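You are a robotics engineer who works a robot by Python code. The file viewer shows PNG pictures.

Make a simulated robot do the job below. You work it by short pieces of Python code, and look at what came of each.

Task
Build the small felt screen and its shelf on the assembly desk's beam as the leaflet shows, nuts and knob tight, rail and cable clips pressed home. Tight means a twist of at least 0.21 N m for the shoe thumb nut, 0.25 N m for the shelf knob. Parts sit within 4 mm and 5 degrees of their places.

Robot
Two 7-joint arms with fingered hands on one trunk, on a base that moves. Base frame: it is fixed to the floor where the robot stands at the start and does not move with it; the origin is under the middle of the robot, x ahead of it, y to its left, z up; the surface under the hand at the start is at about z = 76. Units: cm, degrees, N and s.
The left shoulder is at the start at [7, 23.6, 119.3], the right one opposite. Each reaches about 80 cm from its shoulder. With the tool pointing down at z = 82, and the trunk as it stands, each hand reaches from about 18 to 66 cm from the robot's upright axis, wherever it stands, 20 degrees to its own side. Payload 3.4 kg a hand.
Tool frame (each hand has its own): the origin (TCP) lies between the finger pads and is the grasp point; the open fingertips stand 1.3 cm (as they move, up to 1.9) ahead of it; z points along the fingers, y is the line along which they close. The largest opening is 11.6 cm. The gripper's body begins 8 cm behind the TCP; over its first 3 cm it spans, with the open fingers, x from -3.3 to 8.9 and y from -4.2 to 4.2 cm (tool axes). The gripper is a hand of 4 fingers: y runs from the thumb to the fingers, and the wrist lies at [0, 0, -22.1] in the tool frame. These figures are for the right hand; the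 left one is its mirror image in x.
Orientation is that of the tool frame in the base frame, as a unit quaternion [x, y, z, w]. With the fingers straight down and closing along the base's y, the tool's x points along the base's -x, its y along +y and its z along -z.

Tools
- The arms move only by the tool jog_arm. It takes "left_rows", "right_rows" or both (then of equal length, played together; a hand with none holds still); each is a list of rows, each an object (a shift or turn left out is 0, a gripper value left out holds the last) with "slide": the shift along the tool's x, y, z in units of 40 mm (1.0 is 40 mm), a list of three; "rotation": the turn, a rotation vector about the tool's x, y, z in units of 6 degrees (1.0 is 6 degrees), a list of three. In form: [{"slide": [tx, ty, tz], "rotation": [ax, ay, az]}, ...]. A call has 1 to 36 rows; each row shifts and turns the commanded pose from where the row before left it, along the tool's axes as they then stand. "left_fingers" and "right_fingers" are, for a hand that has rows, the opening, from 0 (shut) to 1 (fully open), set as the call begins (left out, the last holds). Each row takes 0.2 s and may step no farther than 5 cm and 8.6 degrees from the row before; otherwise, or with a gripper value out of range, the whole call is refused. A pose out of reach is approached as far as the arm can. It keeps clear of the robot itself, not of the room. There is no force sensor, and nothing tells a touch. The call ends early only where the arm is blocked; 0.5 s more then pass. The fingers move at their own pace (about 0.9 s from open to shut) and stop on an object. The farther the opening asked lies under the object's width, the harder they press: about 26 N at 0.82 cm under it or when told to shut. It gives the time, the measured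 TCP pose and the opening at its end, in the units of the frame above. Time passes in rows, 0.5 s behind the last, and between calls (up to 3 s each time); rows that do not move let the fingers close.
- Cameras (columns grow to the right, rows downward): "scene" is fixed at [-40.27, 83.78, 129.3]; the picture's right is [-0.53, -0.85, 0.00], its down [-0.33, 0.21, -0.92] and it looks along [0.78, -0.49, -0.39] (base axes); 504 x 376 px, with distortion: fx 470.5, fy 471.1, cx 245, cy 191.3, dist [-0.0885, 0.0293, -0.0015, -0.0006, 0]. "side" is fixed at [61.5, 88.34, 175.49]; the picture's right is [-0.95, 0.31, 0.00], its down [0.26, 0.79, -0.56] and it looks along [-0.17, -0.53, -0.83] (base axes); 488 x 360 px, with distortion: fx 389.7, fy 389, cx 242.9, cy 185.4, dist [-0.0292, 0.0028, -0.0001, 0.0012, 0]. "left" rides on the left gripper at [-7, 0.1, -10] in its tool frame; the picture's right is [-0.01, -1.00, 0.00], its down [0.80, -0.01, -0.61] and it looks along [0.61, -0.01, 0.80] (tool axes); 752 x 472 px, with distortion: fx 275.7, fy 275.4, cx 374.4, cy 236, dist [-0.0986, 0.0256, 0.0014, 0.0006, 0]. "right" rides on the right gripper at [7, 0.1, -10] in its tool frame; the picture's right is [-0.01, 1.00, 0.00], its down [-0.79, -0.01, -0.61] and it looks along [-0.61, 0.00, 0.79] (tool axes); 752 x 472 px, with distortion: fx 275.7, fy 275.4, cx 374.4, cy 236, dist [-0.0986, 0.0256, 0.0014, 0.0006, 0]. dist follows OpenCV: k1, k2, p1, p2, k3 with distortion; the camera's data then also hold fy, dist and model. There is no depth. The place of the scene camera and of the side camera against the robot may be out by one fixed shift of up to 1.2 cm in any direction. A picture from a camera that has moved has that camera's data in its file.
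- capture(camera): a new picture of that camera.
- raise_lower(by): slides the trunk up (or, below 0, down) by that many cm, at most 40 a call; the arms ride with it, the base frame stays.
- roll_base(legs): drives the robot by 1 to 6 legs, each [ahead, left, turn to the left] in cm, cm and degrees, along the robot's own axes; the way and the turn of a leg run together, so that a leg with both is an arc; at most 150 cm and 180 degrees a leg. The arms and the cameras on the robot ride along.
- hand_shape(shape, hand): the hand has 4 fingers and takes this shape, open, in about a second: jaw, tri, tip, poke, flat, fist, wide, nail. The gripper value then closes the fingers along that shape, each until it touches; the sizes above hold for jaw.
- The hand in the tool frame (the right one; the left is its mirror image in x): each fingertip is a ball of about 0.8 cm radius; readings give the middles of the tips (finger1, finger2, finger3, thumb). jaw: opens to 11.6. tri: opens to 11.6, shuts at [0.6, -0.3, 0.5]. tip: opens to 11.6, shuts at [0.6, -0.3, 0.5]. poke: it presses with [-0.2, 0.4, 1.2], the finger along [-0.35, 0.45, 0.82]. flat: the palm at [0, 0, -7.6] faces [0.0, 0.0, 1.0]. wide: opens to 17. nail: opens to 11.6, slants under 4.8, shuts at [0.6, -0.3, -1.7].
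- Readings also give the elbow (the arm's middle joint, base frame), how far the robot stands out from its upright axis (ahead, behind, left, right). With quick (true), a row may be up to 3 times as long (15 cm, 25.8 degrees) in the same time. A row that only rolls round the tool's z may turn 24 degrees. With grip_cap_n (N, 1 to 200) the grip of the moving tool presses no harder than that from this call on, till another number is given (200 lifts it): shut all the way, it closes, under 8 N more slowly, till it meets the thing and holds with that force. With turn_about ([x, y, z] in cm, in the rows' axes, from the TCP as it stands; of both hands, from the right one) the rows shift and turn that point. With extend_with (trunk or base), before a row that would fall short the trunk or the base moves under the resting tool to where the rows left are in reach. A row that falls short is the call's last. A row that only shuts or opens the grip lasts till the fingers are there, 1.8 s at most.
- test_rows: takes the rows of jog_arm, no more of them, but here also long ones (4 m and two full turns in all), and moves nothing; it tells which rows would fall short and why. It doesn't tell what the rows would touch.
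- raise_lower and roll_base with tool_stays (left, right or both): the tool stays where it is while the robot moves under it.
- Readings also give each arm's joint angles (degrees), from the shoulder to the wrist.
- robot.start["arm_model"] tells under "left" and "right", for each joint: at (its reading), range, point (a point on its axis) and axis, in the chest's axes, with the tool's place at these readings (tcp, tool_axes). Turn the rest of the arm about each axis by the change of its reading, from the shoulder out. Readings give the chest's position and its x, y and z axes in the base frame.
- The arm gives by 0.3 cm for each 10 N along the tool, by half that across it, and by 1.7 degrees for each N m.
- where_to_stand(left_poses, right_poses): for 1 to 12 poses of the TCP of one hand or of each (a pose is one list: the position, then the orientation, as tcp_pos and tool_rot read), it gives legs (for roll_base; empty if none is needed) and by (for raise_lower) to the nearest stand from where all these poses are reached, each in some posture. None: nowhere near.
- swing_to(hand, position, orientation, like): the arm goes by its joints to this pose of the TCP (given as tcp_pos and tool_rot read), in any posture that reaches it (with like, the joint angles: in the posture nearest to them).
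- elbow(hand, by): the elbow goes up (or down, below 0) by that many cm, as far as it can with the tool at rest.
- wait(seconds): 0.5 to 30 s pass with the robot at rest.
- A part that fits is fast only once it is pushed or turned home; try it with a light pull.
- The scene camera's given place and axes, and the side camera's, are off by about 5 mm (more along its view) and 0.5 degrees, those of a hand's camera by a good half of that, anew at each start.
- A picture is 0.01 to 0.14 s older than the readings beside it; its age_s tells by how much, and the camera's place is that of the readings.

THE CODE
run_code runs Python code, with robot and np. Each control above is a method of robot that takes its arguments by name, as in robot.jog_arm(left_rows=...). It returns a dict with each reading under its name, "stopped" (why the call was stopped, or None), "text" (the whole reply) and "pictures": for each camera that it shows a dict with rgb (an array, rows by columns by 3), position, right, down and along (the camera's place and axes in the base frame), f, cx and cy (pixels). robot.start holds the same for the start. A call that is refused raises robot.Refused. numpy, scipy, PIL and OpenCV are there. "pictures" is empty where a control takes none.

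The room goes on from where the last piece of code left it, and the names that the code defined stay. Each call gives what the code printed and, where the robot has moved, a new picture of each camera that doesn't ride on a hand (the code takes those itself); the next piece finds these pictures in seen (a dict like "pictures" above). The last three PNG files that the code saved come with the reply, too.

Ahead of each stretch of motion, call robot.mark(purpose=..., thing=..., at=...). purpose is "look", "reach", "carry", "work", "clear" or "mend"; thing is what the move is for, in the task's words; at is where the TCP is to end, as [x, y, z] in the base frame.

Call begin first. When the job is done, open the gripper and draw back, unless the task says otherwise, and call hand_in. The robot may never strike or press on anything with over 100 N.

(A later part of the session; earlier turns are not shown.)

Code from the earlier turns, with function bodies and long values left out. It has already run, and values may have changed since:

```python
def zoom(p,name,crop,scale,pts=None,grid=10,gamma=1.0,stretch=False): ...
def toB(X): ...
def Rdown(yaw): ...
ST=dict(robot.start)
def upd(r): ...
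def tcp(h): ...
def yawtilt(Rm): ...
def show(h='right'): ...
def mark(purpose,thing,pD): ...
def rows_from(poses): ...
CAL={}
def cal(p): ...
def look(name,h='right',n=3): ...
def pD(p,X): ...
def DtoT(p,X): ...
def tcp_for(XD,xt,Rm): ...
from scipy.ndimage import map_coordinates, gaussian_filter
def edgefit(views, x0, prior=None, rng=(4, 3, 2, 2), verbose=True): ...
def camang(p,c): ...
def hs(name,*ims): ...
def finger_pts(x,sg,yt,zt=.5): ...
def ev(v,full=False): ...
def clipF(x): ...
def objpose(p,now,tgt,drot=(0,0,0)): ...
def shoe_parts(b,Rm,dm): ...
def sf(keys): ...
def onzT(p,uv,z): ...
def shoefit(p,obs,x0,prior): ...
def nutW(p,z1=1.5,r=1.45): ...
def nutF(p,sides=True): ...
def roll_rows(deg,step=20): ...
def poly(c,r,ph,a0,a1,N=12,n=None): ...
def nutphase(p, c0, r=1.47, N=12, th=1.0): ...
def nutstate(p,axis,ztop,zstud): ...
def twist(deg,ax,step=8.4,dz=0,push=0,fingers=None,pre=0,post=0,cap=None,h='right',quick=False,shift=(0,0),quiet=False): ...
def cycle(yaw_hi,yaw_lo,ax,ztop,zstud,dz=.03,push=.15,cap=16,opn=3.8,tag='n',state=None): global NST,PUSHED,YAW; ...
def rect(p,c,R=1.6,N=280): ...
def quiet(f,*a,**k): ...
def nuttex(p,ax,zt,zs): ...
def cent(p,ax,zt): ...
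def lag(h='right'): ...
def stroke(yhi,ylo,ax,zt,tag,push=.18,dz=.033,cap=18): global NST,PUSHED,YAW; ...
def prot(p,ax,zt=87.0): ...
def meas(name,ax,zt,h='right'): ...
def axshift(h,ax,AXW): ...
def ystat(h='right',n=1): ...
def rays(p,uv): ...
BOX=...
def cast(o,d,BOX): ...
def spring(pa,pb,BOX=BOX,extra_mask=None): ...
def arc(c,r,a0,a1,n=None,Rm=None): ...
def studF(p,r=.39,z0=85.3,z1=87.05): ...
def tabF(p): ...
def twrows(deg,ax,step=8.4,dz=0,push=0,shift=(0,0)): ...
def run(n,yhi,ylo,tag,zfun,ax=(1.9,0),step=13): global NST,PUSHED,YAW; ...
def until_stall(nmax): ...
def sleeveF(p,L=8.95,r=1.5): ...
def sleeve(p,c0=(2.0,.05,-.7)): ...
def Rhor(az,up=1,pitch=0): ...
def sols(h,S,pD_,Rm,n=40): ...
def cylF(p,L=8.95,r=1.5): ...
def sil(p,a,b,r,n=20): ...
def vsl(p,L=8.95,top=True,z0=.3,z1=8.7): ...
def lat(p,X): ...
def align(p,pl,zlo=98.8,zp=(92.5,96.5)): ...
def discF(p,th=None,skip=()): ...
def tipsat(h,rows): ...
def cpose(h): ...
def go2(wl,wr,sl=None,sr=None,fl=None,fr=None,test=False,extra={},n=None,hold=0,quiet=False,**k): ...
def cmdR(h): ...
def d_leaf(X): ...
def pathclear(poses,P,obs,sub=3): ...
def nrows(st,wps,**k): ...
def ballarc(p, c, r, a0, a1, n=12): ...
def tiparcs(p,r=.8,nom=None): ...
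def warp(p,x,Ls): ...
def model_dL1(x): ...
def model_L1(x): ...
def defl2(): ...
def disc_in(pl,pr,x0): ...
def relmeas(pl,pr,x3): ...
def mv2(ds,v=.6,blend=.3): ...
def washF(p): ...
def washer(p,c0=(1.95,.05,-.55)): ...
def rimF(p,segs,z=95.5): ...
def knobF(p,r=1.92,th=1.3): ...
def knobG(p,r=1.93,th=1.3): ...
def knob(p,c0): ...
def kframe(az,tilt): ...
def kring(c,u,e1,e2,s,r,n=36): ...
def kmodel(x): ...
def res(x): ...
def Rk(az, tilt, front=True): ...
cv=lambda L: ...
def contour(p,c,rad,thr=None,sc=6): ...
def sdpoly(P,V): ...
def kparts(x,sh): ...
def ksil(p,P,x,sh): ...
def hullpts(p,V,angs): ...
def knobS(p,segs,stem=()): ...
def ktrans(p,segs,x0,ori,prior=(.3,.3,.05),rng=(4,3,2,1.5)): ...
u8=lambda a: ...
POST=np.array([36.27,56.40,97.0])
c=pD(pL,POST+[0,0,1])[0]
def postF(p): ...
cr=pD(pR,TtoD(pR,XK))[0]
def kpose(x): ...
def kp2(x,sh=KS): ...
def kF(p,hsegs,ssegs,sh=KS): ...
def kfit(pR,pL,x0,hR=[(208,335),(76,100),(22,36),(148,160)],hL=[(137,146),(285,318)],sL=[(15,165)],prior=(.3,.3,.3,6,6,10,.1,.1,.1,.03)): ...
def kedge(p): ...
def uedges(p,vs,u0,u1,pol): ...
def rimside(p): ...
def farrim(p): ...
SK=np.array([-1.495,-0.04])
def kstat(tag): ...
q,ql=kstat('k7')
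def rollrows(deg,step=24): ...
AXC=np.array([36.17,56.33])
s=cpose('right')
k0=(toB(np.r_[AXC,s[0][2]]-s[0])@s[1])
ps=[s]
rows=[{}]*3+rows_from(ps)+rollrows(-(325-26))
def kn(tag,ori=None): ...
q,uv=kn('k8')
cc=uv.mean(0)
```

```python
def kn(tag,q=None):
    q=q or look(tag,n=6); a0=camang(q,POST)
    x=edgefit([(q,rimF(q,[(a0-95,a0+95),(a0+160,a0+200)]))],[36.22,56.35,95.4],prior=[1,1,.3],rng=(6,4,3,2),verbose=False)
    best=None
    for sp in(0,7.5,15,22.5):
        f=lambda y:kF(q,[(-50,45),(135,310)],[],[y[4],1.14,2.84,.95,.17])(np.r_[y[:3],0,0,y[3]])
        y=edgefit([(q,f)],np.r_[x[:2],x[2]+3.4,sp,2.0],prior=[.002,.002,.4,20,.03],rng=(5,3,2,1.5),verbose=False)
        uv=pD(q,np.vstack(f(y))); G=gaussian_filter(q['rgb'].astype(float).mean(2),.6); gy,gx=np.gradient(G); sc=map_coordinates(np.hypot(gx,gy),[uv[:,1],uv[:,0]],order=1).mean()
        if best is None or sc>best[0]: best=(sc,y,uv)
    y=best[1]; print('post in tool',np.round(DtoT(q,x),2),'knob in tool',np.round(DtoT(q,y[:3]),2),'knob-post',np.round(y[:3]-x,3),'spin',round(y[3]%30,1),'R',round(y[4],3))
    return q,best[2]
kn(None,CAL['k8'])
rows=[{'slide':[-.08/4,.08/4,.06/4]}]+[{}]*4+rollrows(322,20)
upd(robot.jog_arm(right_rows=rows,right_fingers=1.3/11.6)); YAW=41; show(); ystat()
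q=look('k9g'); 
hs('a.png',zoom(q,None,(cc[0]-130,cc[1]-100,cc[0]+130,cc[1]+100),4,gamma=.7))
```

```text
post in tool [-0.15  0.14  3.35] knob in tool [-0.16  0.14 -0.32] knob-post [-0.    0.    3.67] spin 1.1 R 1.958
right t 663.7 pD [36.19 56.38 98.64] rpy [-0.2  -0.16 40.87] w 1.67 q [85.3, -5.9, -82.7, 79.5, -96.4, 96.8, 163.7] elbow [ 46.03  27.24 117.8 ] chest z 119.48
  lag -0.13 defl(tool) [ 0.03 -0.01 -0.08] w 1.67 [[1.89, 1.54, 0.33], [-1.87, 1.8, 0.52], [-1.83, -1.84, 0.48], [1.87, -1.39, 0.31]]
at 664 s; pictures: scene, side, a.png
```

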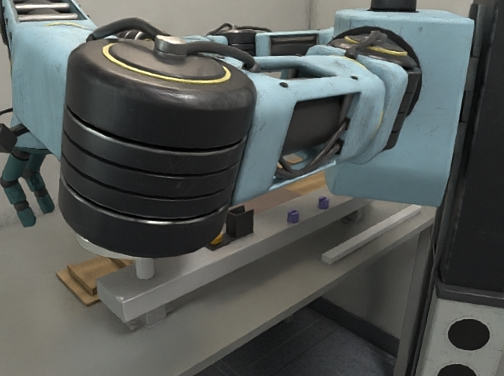

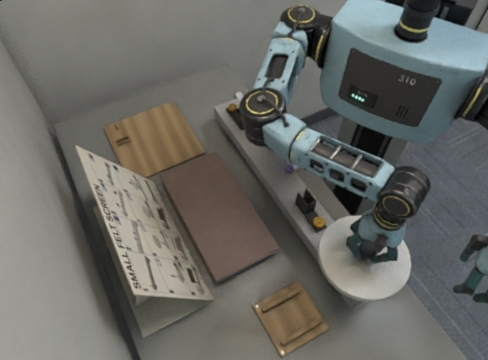

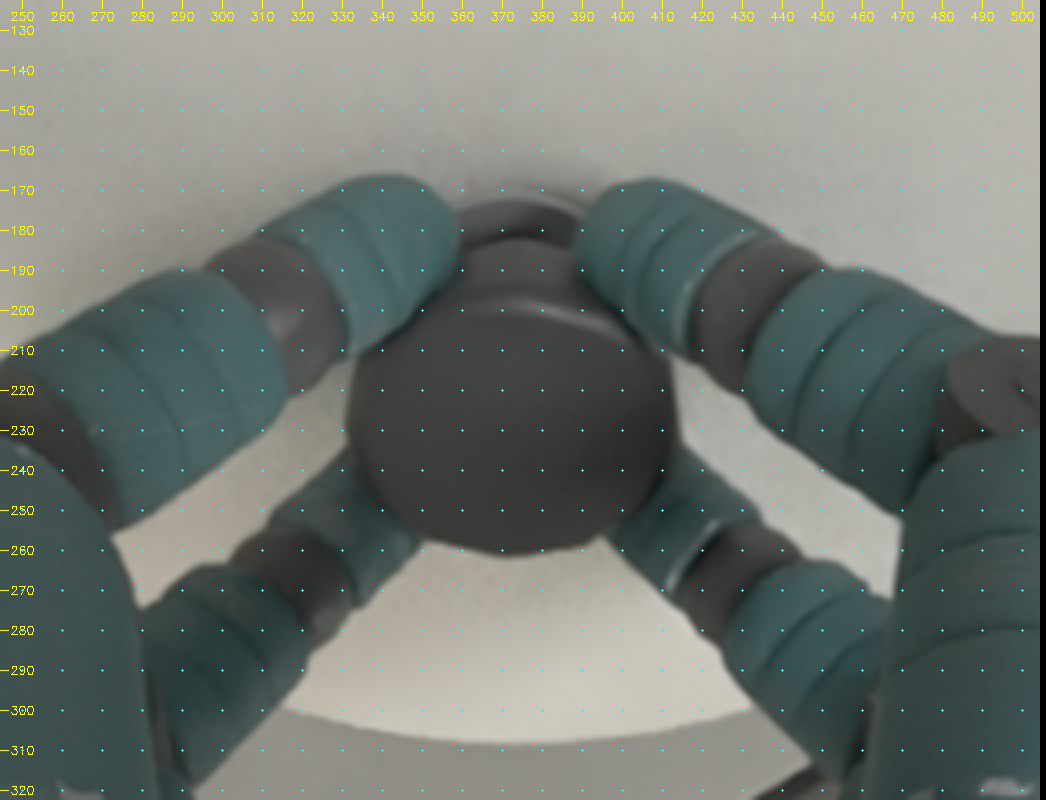

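```python
def back(deg=322):
    global YAW
    upd(robot.jog_arm(right_rows=[{}]*2+rollrows(-deg),right_fingers=4.2/11.6)); YAW+=deg
def fwd(deg=322,dz=.08,w=1.3,pre=3,step=20,sh=(0,0)):
    global YAW
    upd(robot.jog_arm(right_rows=[{'slide':[sh[0]/4,sh[1]/4,dz/4]}]+[{}]*pre+rollrows(deg,step),right_fingers=w/11.6)); YAW-=deg; show(); ystat()
back(); show(); q,uv=kn('k9')
ql=look('Lk9','left',n=6); cl=pD(ql,POST)[0]
hs('a.png',zoom(q,None,(cc[0]-80,cc[1]-70,cc[0]+80,cc[1]+70),5,gamma=.7,pts=uv),zoom(ql,None,(cl[0]-45,cl[1]-35,cl[0]+45,cl[1]+35),10,gamma=.6))
```

```text
right t 668.4 pD [36.19 56.42 98.62] rpy [0.   0.   2.92] w 4.19 q [90.0, -5.7, -86.9, 79.0, -90.7, 92.9, -158.3] elbow [ 46.07  27.32 119.33] chest z 119.12
post in tool [-0.1  -0.01  3.25] knob in tool [-0.1  -0.02 -0.29] knob-post [0.   0.   3.54] spin 22.1 R 1.961
at 668 s; pictures: scene, side, a.png
```

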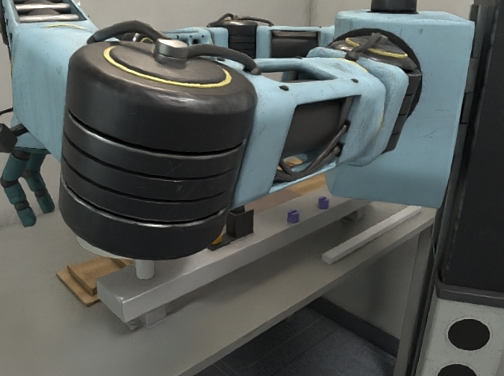

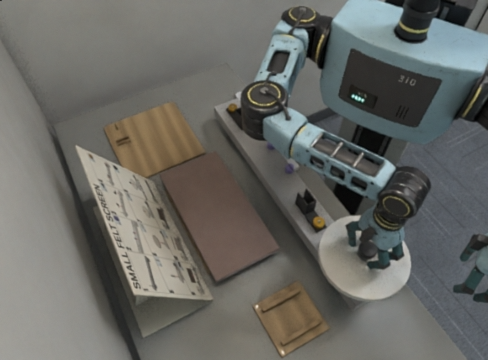

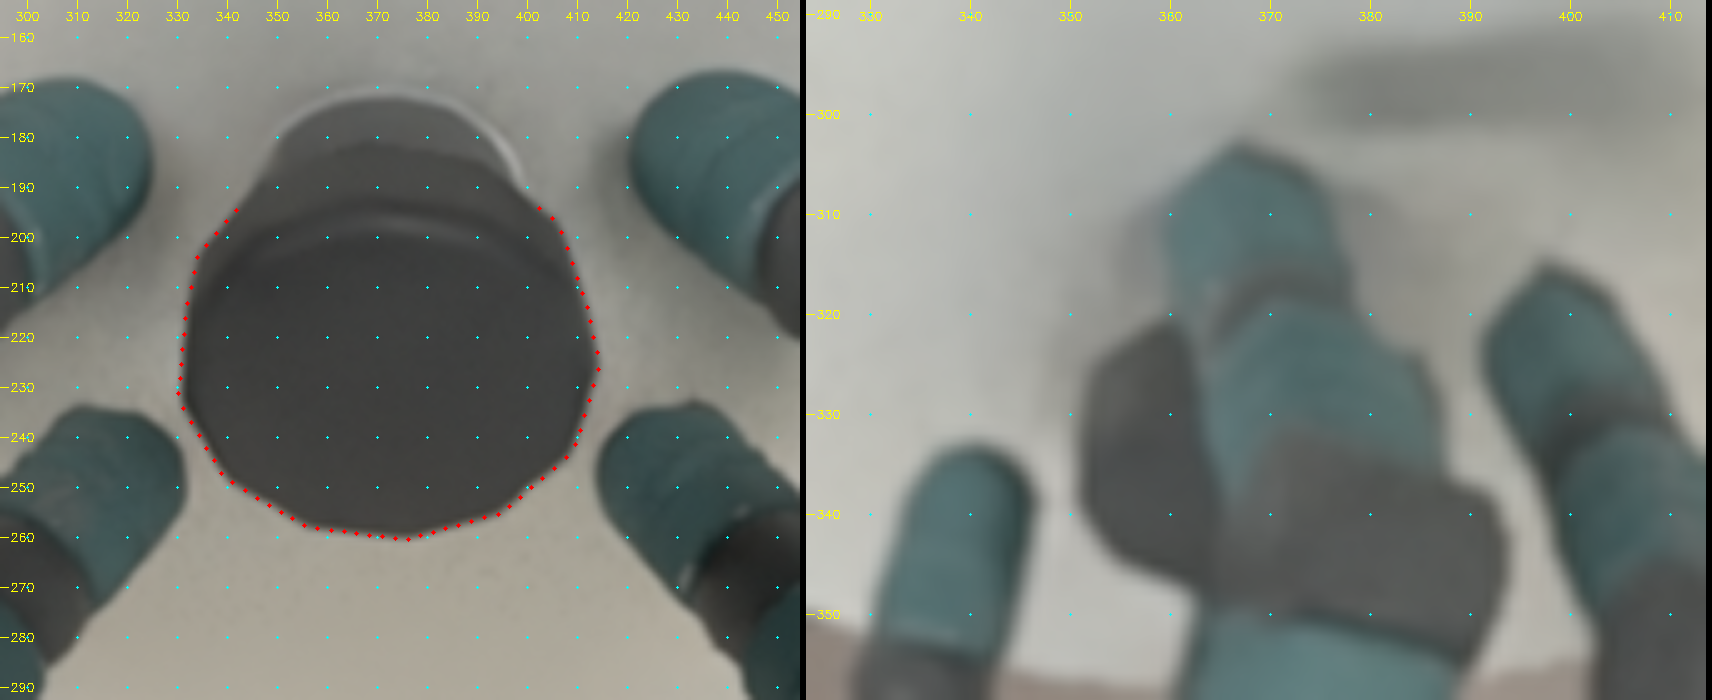

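```python
fwd(dz=.08); back(); q,uv=kn('k10')
```

```text
right t 674.1 pD [36.29 56.38 98.38] rpy [-0.05  0.15 40.98] w 1.86 q [86.3, -5.9, -83.2, 79.1, -95.0, 96.2, 163.5] elbow [ 46.12  27.28 117.51] chest z 119.04
  lag -0.02 defl(tool) [-0.1  -0.12  0.11] w 1.86 [[1.88, 1.41, 0.3], [-1.92, 1.59, 0.35], [-1.98, -1.75, 0.41], [1.93, -1.38, 0.41]]
post in tool [-0.15  0.04  3.2 ] knob in tool [-0.16  0.03 -0.22] knob-post [ 0.   -0.01  3.42] spin 13.7 R 1.964
at 679 s; pictures: scene, side
```

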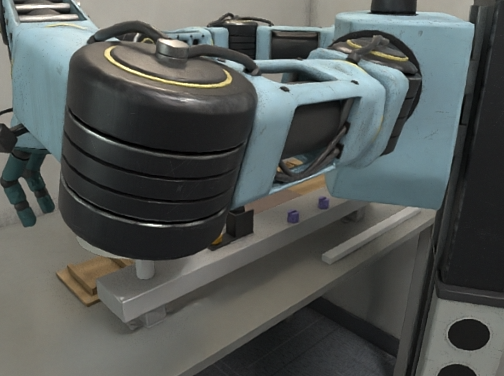

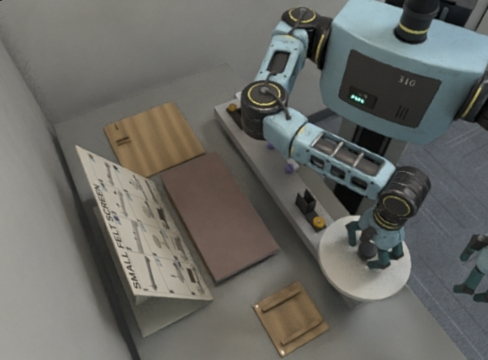

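```python
fwd(dz=.08); qa=look('k11g',n=6)
hs('a.png',zoom(CAL['k10'],None,(cc[0]-80,cc[1]-70,cc[0]+80,cc[1]+70),5,gamma=.7),zoom(qa,None,(cc[0]-80,cc[1]-70,cc[0]+80,cc[1]+70),5,gamma=.7))
```

```text
right t 684.5 pD [36.23 56.32 98.43] rpy [-0.21  0.1  41.13] w 2.23 q [85.5, -6.0, -83.1, 79.1, -96.0, 96.5, 163.4] elbow [ 46.09  27.32 117.3 ] chest z 119.28
  lag 0.13 defl(tool) [ 0.   -0.05  0.06] w 2.23 [[1.86, 1.35, 0.18], [-1.92, 1.62, 0.29], [-1.92, -1.71, 0.3], [1.87, -1.25, 0.18]]
at 684 s; pictures: scene, side, a.png
```

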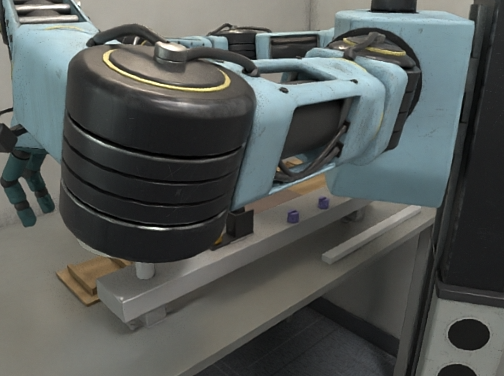

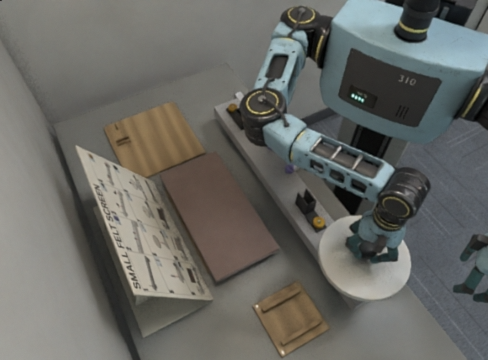

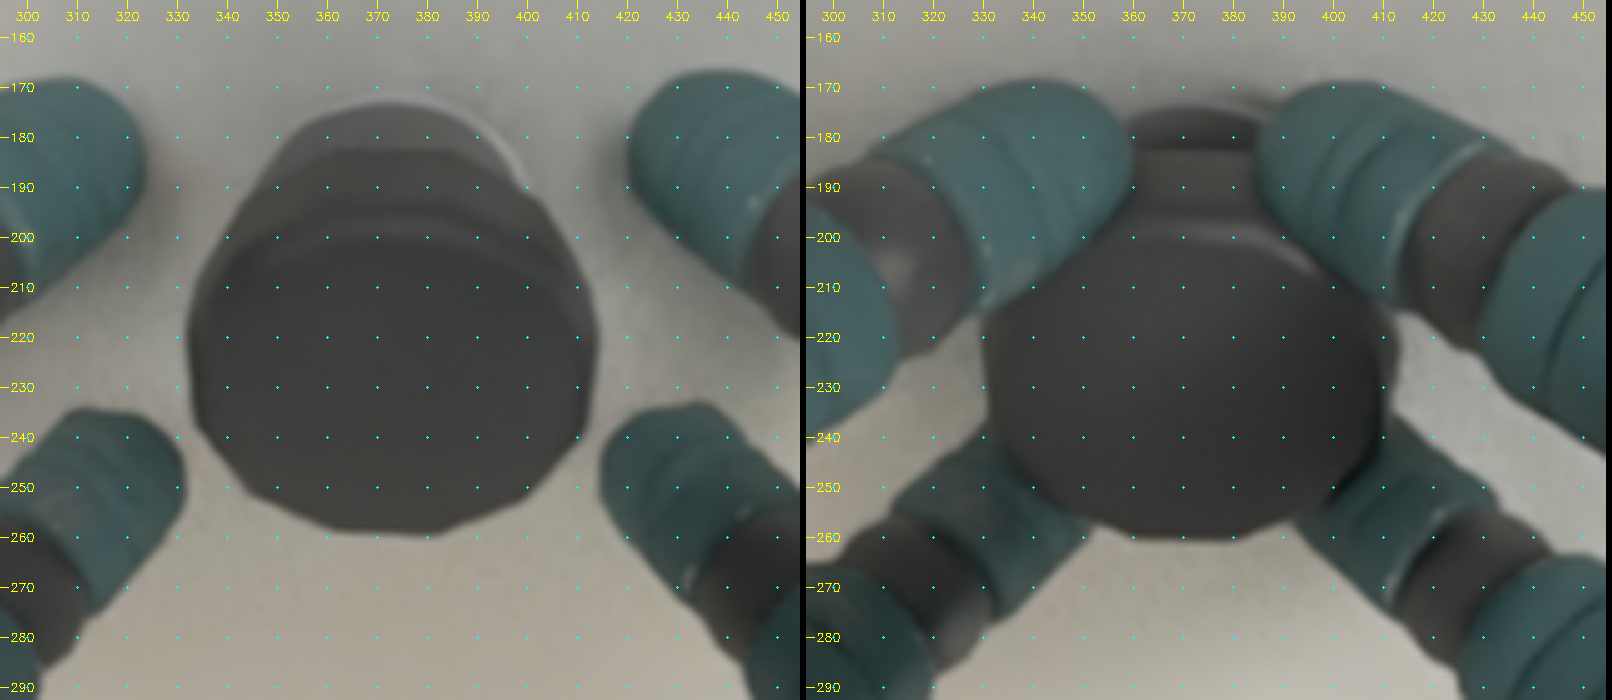

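```python
back(); q,uv=kn('k11')
ql=look('Lk11','left',n=6); cl=pD(ql,POST)[0]
hs('a.png',zoom(q,None,(cc[0]-80,cc[1]-70,cc[0]+80,cc[1]+70),5,gamma=.7,pts=uv),zoom(ql,None,(cl[0]-45,cl[1]-35,cl[0]+45,cl[1]+35),10,gamma=.6))
```

```text
post in tool [-0.07  0.03  3.09] knob in tool [-0.08  0.03 -0.23] knob-post [ 0.   -0.    3.33] spin 6.6 R 1.96
at 689 s; pictures: scene, side, a.png
```

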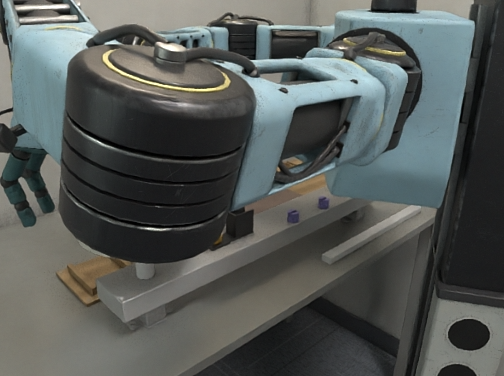

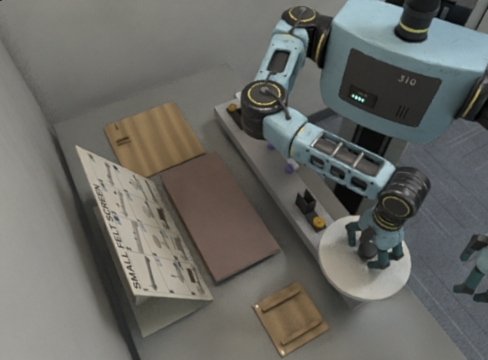

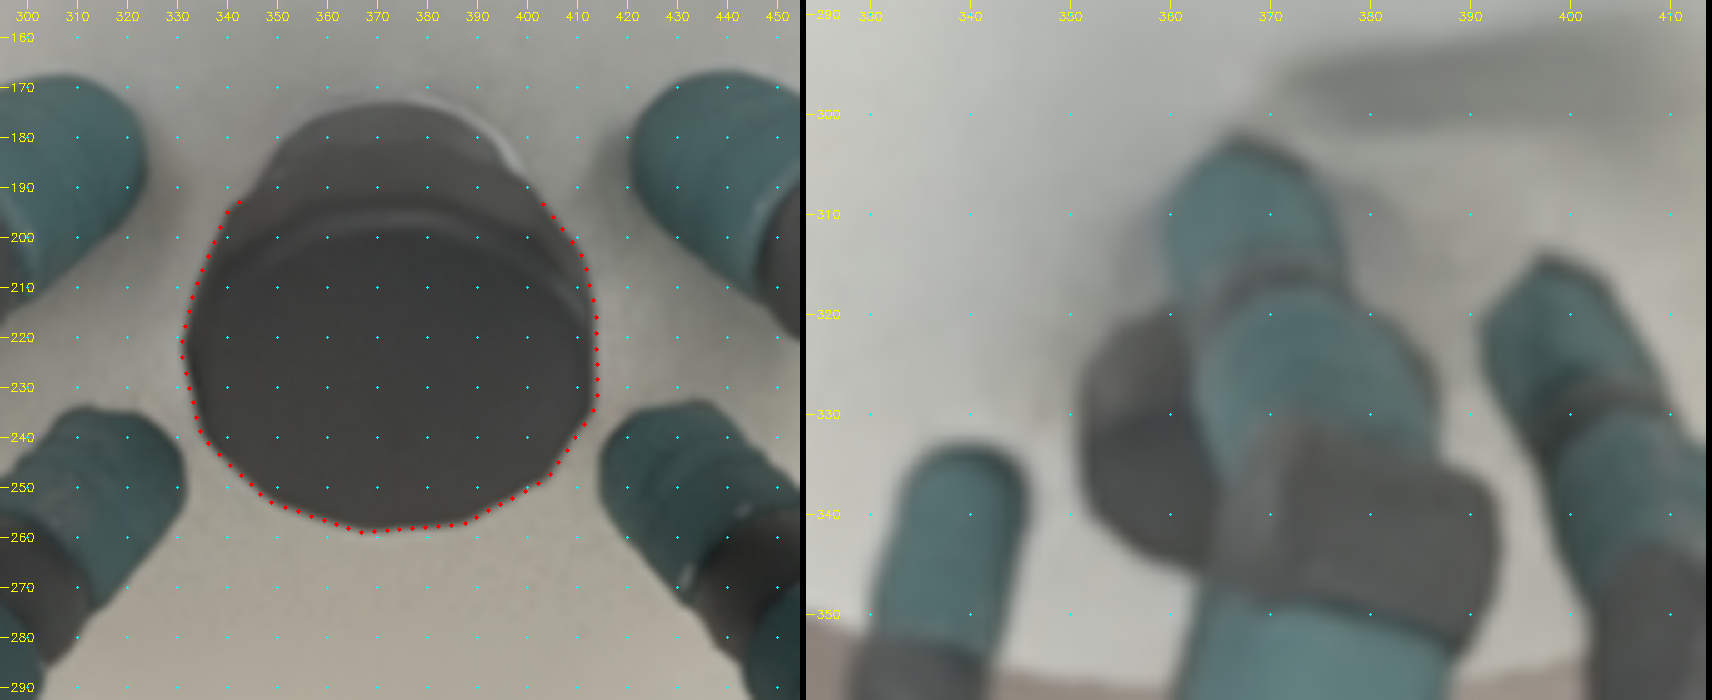

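```python
fwd(deg=160,dz=.04,w=0,pre=5,step=16); qa=look('k12a',n=6)
hs('a.png',zoom(CAL['k11'],None,(cc[0]-80,cc[1]-70,cc[0]+80,cc[1]+70),5,gamma=.7),zoom(qa,None,(cc[0]-80,cc[1]-70,cc[0]+80,cc[1]+70),5,gamma=.7))
```

```text
right t 694.5 pD [36.62 56.45 98.32] rpy [   0.26   -0.32 -157.01] w 1.86 q [87.6, -5.7, -85.7, 78.8, -93.3, 94.1, 1.4] elbow [ 46.1   27.42 118.85] chest z 119.57
  lag -0.01 defl(tool) [0.41 0.12 0.07] w 1.86 [[1.83, 1.2, 0.21], [-1.87, 1.78, 0.42], [-1.93, -1.73, 0.44], [2.04, -0.91, 0.09]]
at 694 s; pictures: scene, side, a.png
```

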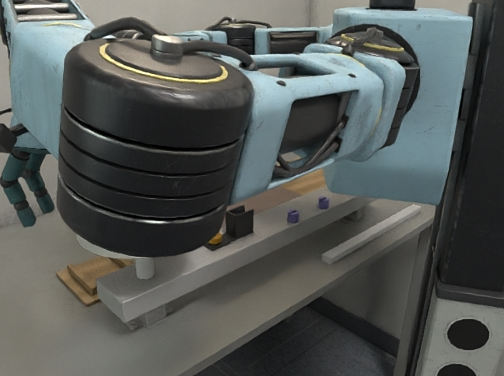

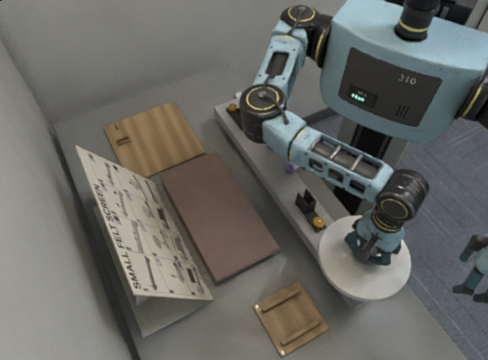

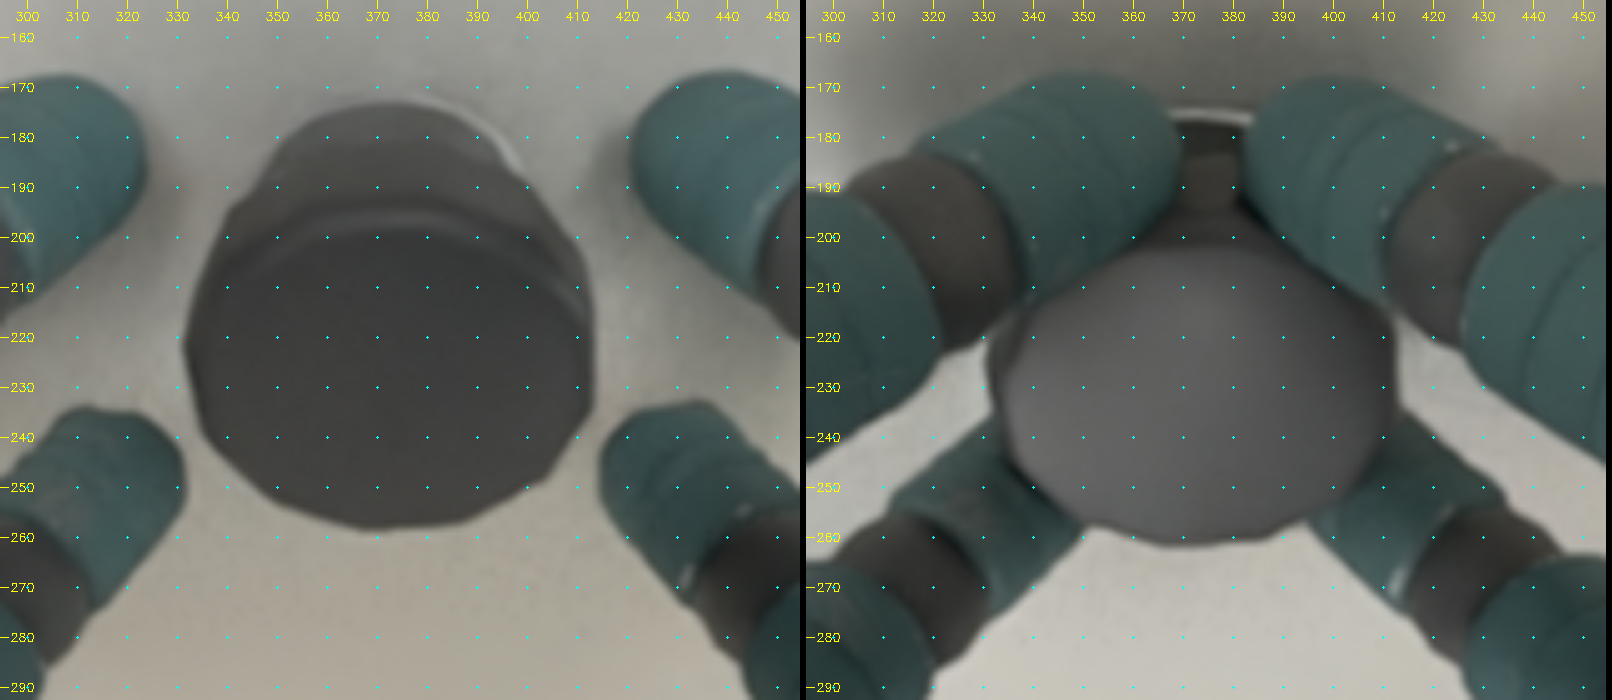

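```python
fwd(deg=160,dz=.03,w=0,pre=0,step=16); qb=look('k12b',n=6)
hs('a.png',zoom(qa,None,(cc[0]-80,cc[1]-70,cc[0]+80,cc[1]+70),5,gamma=.7),zoom(qb,None,(cc[0]-80,cc[1]-70,cc[0]+80,cc[1]+70),5,gamma=.7))
```

```text
right t 697.4 pD [36.19 56.29 98.3 ] rpy [-0.21 -0.15 43.64] w 1.85 q [84.1, -5.8, -82.8, 79.7, -97.5, 96.6, 161.0] elbow [ 46.21  27.4  117.43] chest z 119.74
  lag 0.64 defl(tool) [ 0.11 -0.03  0.11] w 1.85 [[1.94, 1.07, 0.29], [-1.87, 1.78, 0.42], [-1.93, -1.73, 0.44], [2.04, -0.91, 0.09]]
at 697 s; pictures: scene, side, a.png
```

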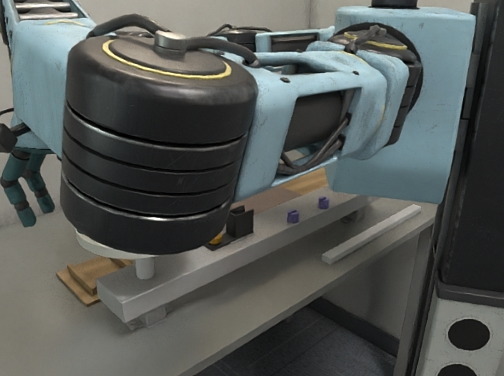

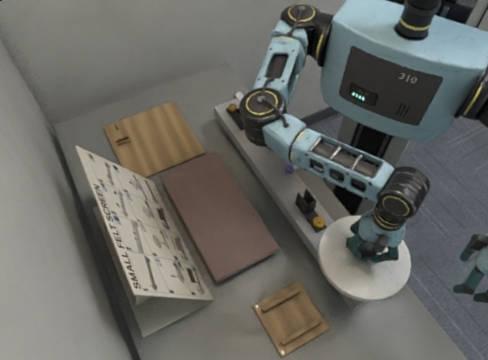

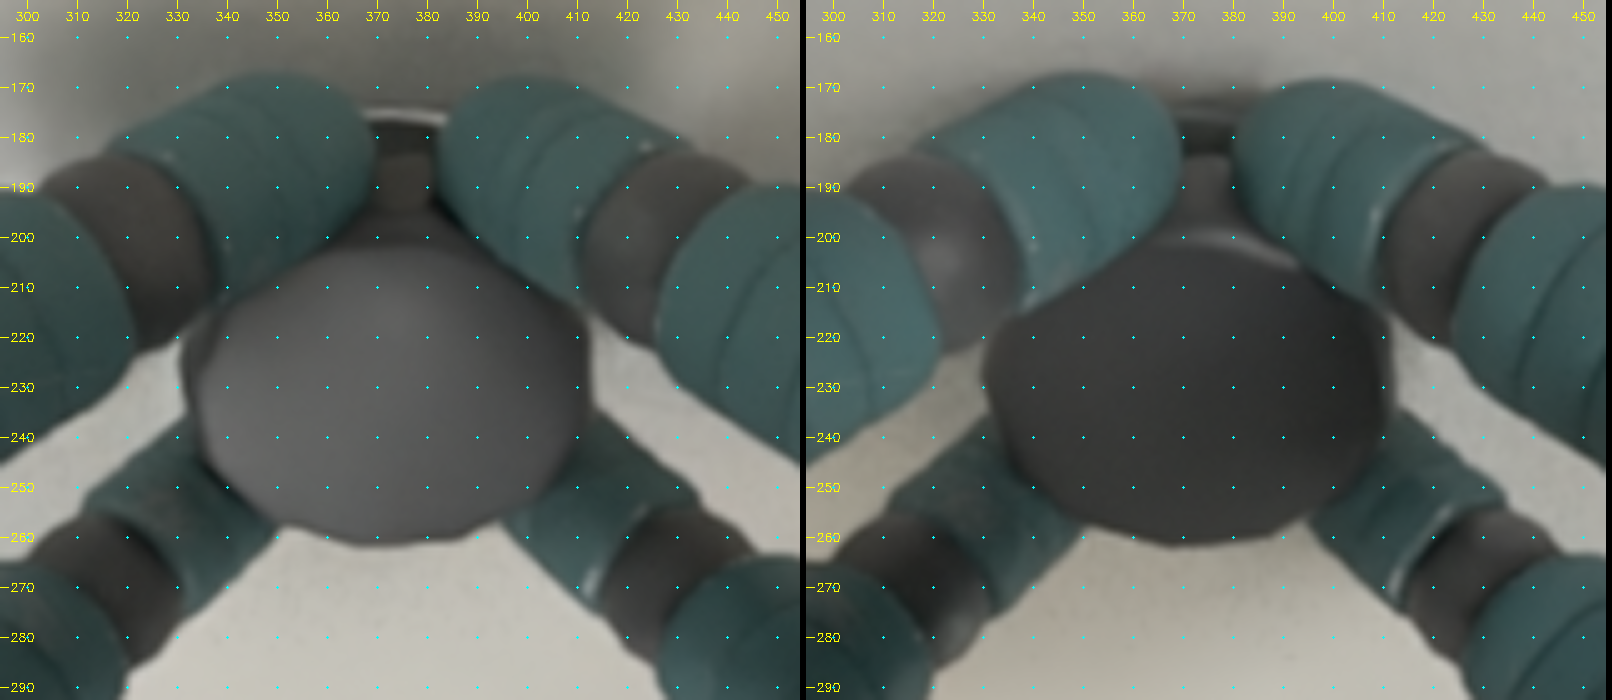

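```python
upd(robot.jog_arm(right_rows=[{'rotation':[0,0,2/6]}]*4+[{}]*2)); YAW-=8; show(); ystat()
qc=look('k12c',n=10); print(yawtilt(qc['tool'][1])[2]-YAW%360, yawtilt(qb['tool'][1])[2]-43)
hs('a.png',zoom(qb,None,(cc[0]-80,cc[1]-70,cc[0]+80,cc[1]+70),5,gamma=.7),zoom(qc,None,(cc[0]-80,cc[1]-70,cc[0]+80,cc[1]+70),5,gamma=.7))
```

```text
right t 698.8 pD [36.18 56.32 98.3 ] rpy [-0.11  0.05 35.54] w 1.85 q [83.9, -5.9, -82.5, 79.4, -97.6, 96.7, 168.8] elbow [ 45.68  27.29 117.21] chest z 119.74
  lag 0.54 defl(tool) [ 0.08 -0.05  0.11] w 1.85 [[1.94, 1.07, 0.29], [-1.87, 1.78, 0.42], [-1.93, -1.73, 0.44], [2.04, -0.91, 0.09]]
0.6266113438076104 0.7236588117313971
at 699 s; pictures: scene, side, a.png
```

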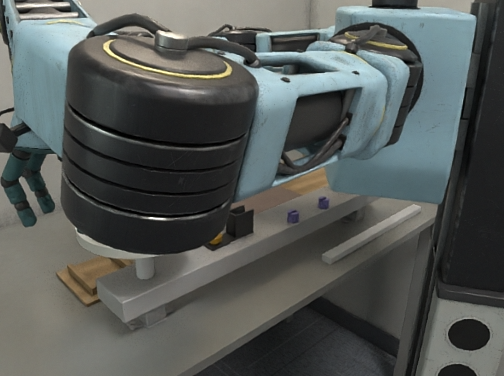

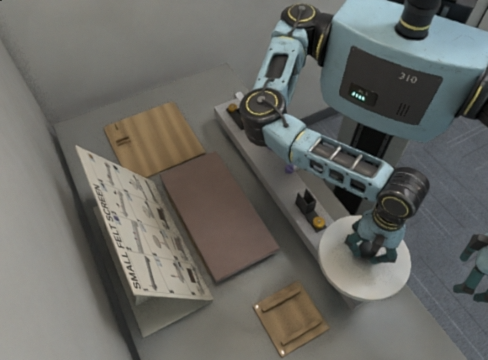

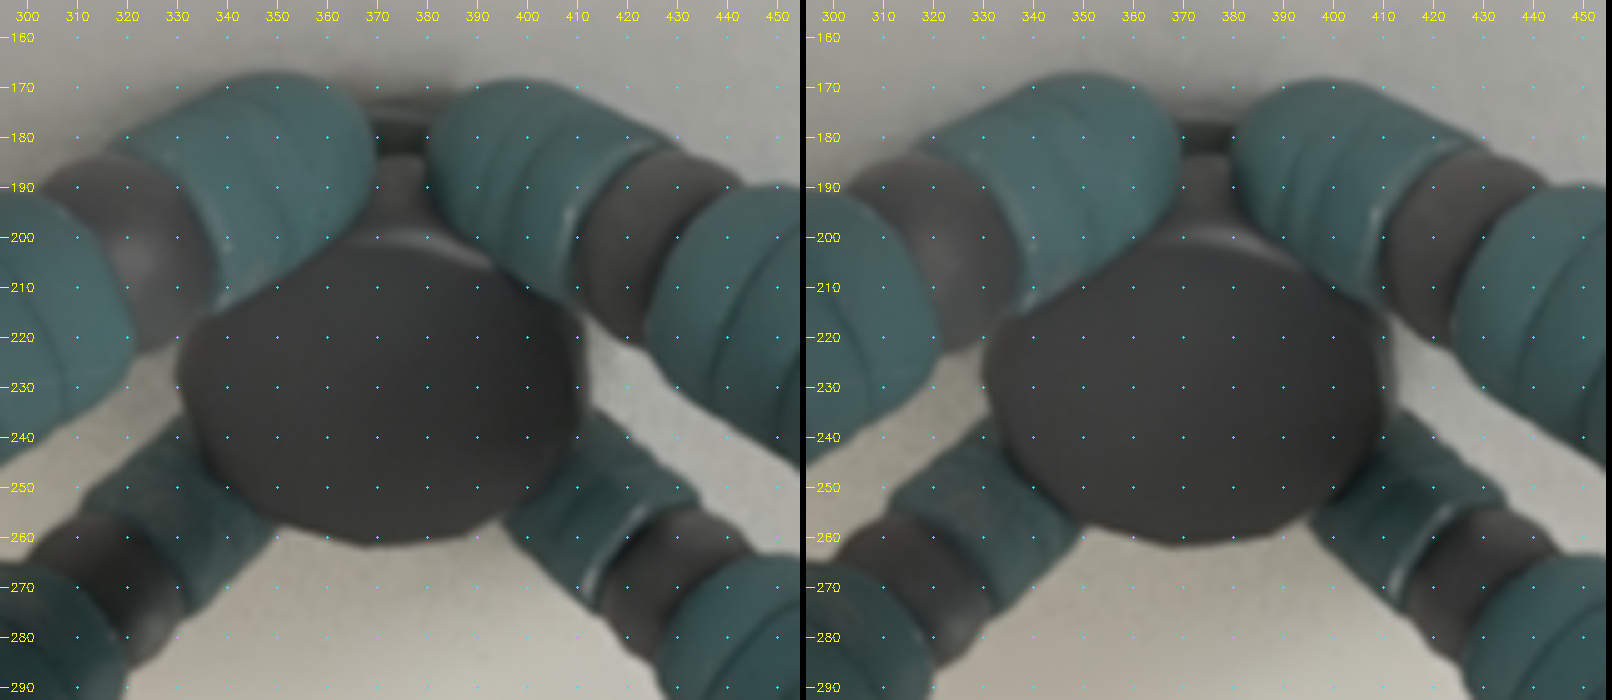

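```python
upd(robot.jog_arm(right_rows=[{}]*3,right_fingers=4.2/11.6)); qd=look('k12d',n=10)
BOX2=[b for b in BOX[:-1]]+[([29,49,93.8],[43.5,63.5,95.4]),([26.3,53,93.8],[46.2,60,95.4]),([33,46.4,93.8],[40,66.4,95.4])]
x=spring(qc,qd,BOX2); print('torque',x[5]/1.7); kn(None,qd)
upd(robot.jog_arm(right_rows=rollrows(-150))); YAW+=150; show()
q,uv=kn('k12e')
ql=look('Lk12','left',n=6); cl=pD(ql,POST)[0]
hs('a.png',zoom(q,None,(cc[0]-80,cc[1]-70,cc[0]+80,cc[1]+70),5,gamma=.7,pts=uv),zoom(ql,None,(cl[0]-45,cl[1]-35,cl[0]+45,cl[1]+35),10,gamma=.6))
```

```text
58057 shift(tool) [-0.142, 0.014, -0.137] rot(tool) [0.129, -0.118, 0.596] sd [0.004, 0.003, 0.006, 0.005, 0.006, 0.005]
torque 0.35082056112167787
post in tool [-0.04 -0.01  3.04] knob in tool [-0.08 -0.05 -0.14] knob-post [ 0.06 -0.    3.17] spin 0.1 R 1.972
right t 702.4 pD [36.25 56.35 98.4 ] rpy [   0.11   -0.02 -174.99] w 4.22 q [87.8, -5.7, -86.2, 79.1, -93.0, 93.6, 19.6] elbow [ 45.84  27.57 118.94] chest z 119.74
post in tool [0.05 0.03 3.03] knob in tool [ 0.05 -0.01 -0.01] knob-post [0.   0.04 3.04] spin 29.9 R 1.999
at 702 s; pictures: scene, side, a.png
```

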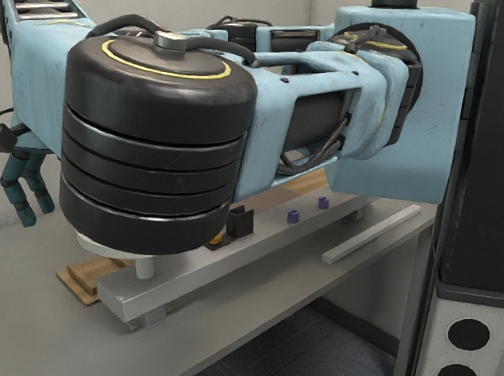

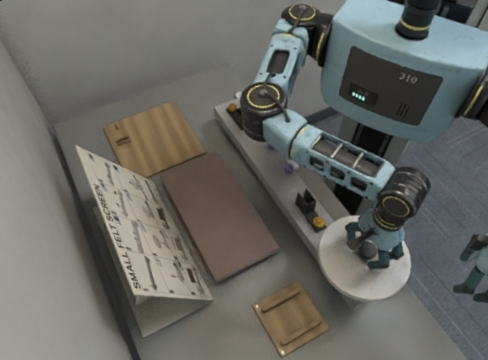

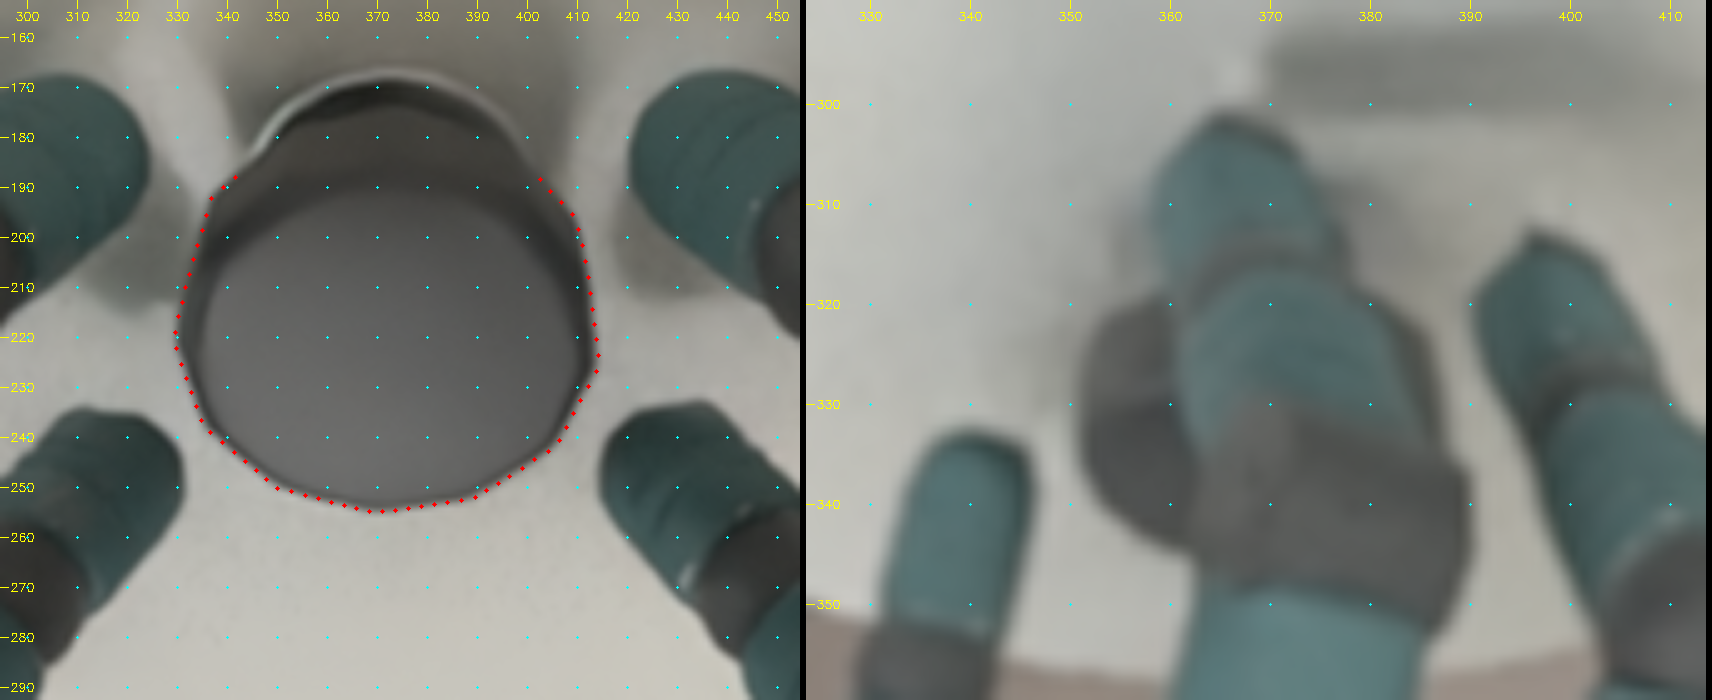

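```python
fwd(deg=40,dz=.1,w=0,pre=7,step=6); qe=look('k13a',n=10); print(yawtilt(qe['tool'][1])[2]%360-YAW%360)
hs('a.png',zoom(q,None,(cc[0]-80,cc[1]-70,cc[0]+80,cc[1]+70),5,gamma=.7),zoom(qe,None,(cc[0]-80,cc[1]-70,cc[0]+80,cc[1]+70),5,gamma=.7))
```

```text
right t 706.9 pD [36.14 56.44 98.27] rpy [ -0.02   0.11 145.71] w 2.12 q [87.4, -5.5, -85.7, 79.5, -93.6, 93.9, 59.0] elbow [ 46.25  27.28 118.58] chest z 119.71
  lag 0.71 defl(tool) [-0.09 -0.06  0.02] w 2.12 [[1.91, 1.56, 0.38], [-1.94, 1.31, 0.32], [-1.92, -1.38, 0.24], [1.9, -1.7, 0.33]]
0.7341641077810834
at 707 s; pictures: scene, side, a.png
```

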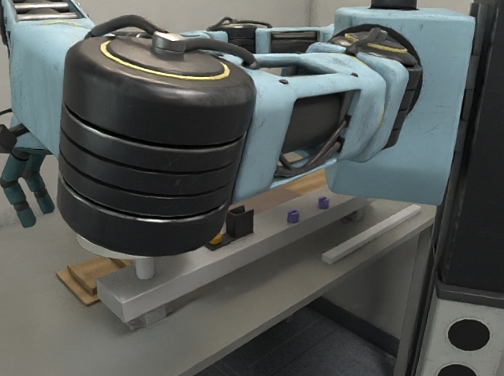

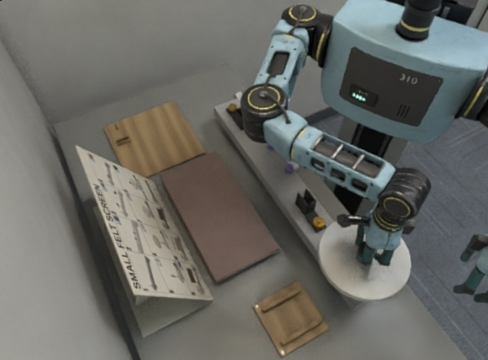

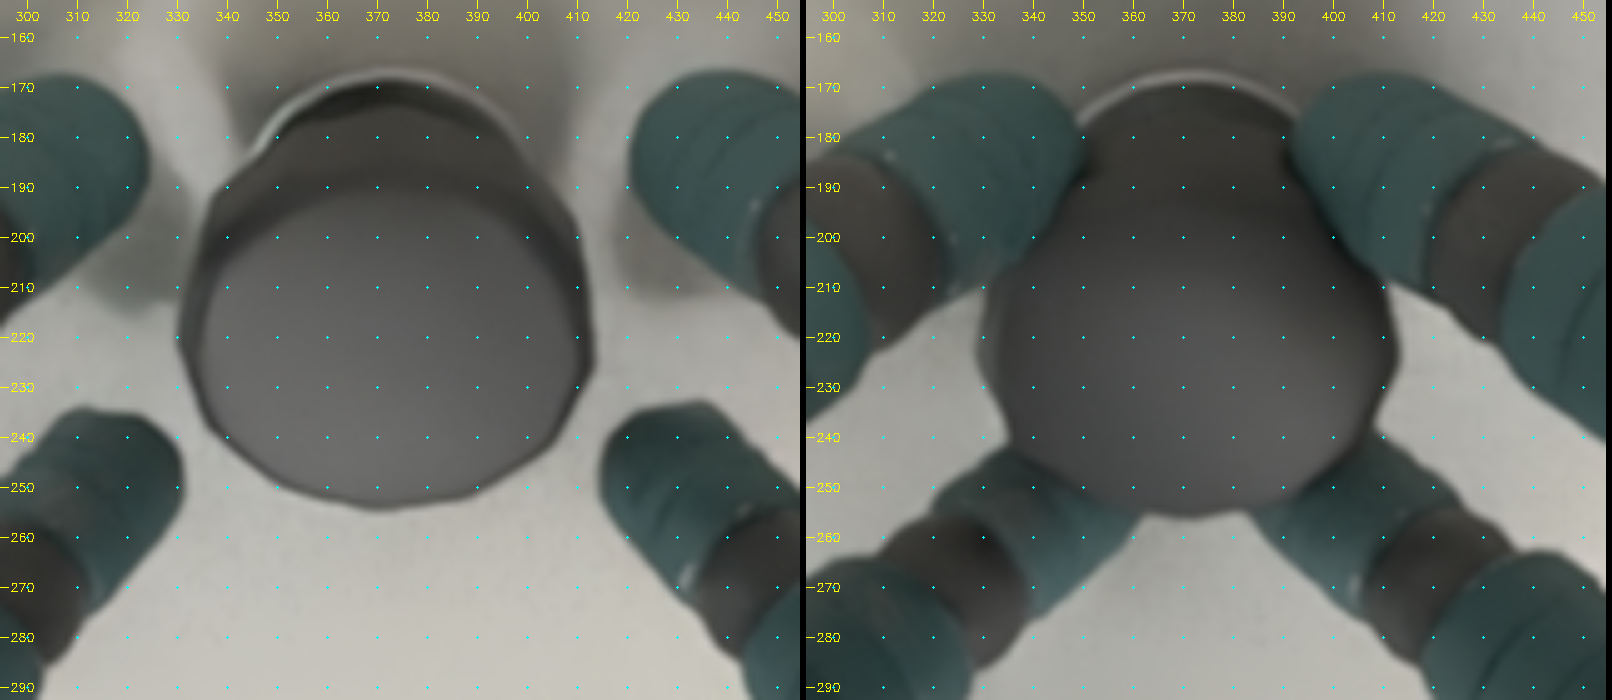

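```python
upd(robot.jog_arm(right_rows=[{'rotation':[0,0,3.5/6]}]*4+[{}]*1)); YAW-=14; show(); ystat()
qf=look('k13b',n=10); print(yawtilt(qf['tool'][1])[2]%360-YAW%360)
hs('a.png',zoom(qe,None,(cc[0]-80,cc[1]-70,cc[0]+80,cc[1]+70),5,gamma=.7),zoom(qf,None,(cc[0]-80,cc[1]-70,cc[0]+80,cc[1]+70),5,gamma=.7))
```

```text
right t 708.2 pD [36.15 56.49 98.27] rpy [  0.33   0.11 131.94] w 2.12 q [87.2, -5.8, -85.5, 78.8, -93.5, 94.1, 72.6] elbow [ 45.99  27.21 118.45] chest z 119.71
  lag 0.94 defl(tool) [-0.11 -0.09  0.02] w 2.12 [[1.91, 1.56, 0.38], [-1.94, 1.31, 0.32], [-1.92, -1.38, 0.24], [1.9, -1.7, 0.33]]
0.8218899694437027
at 708 s; pictures: scene, side, a.png
```

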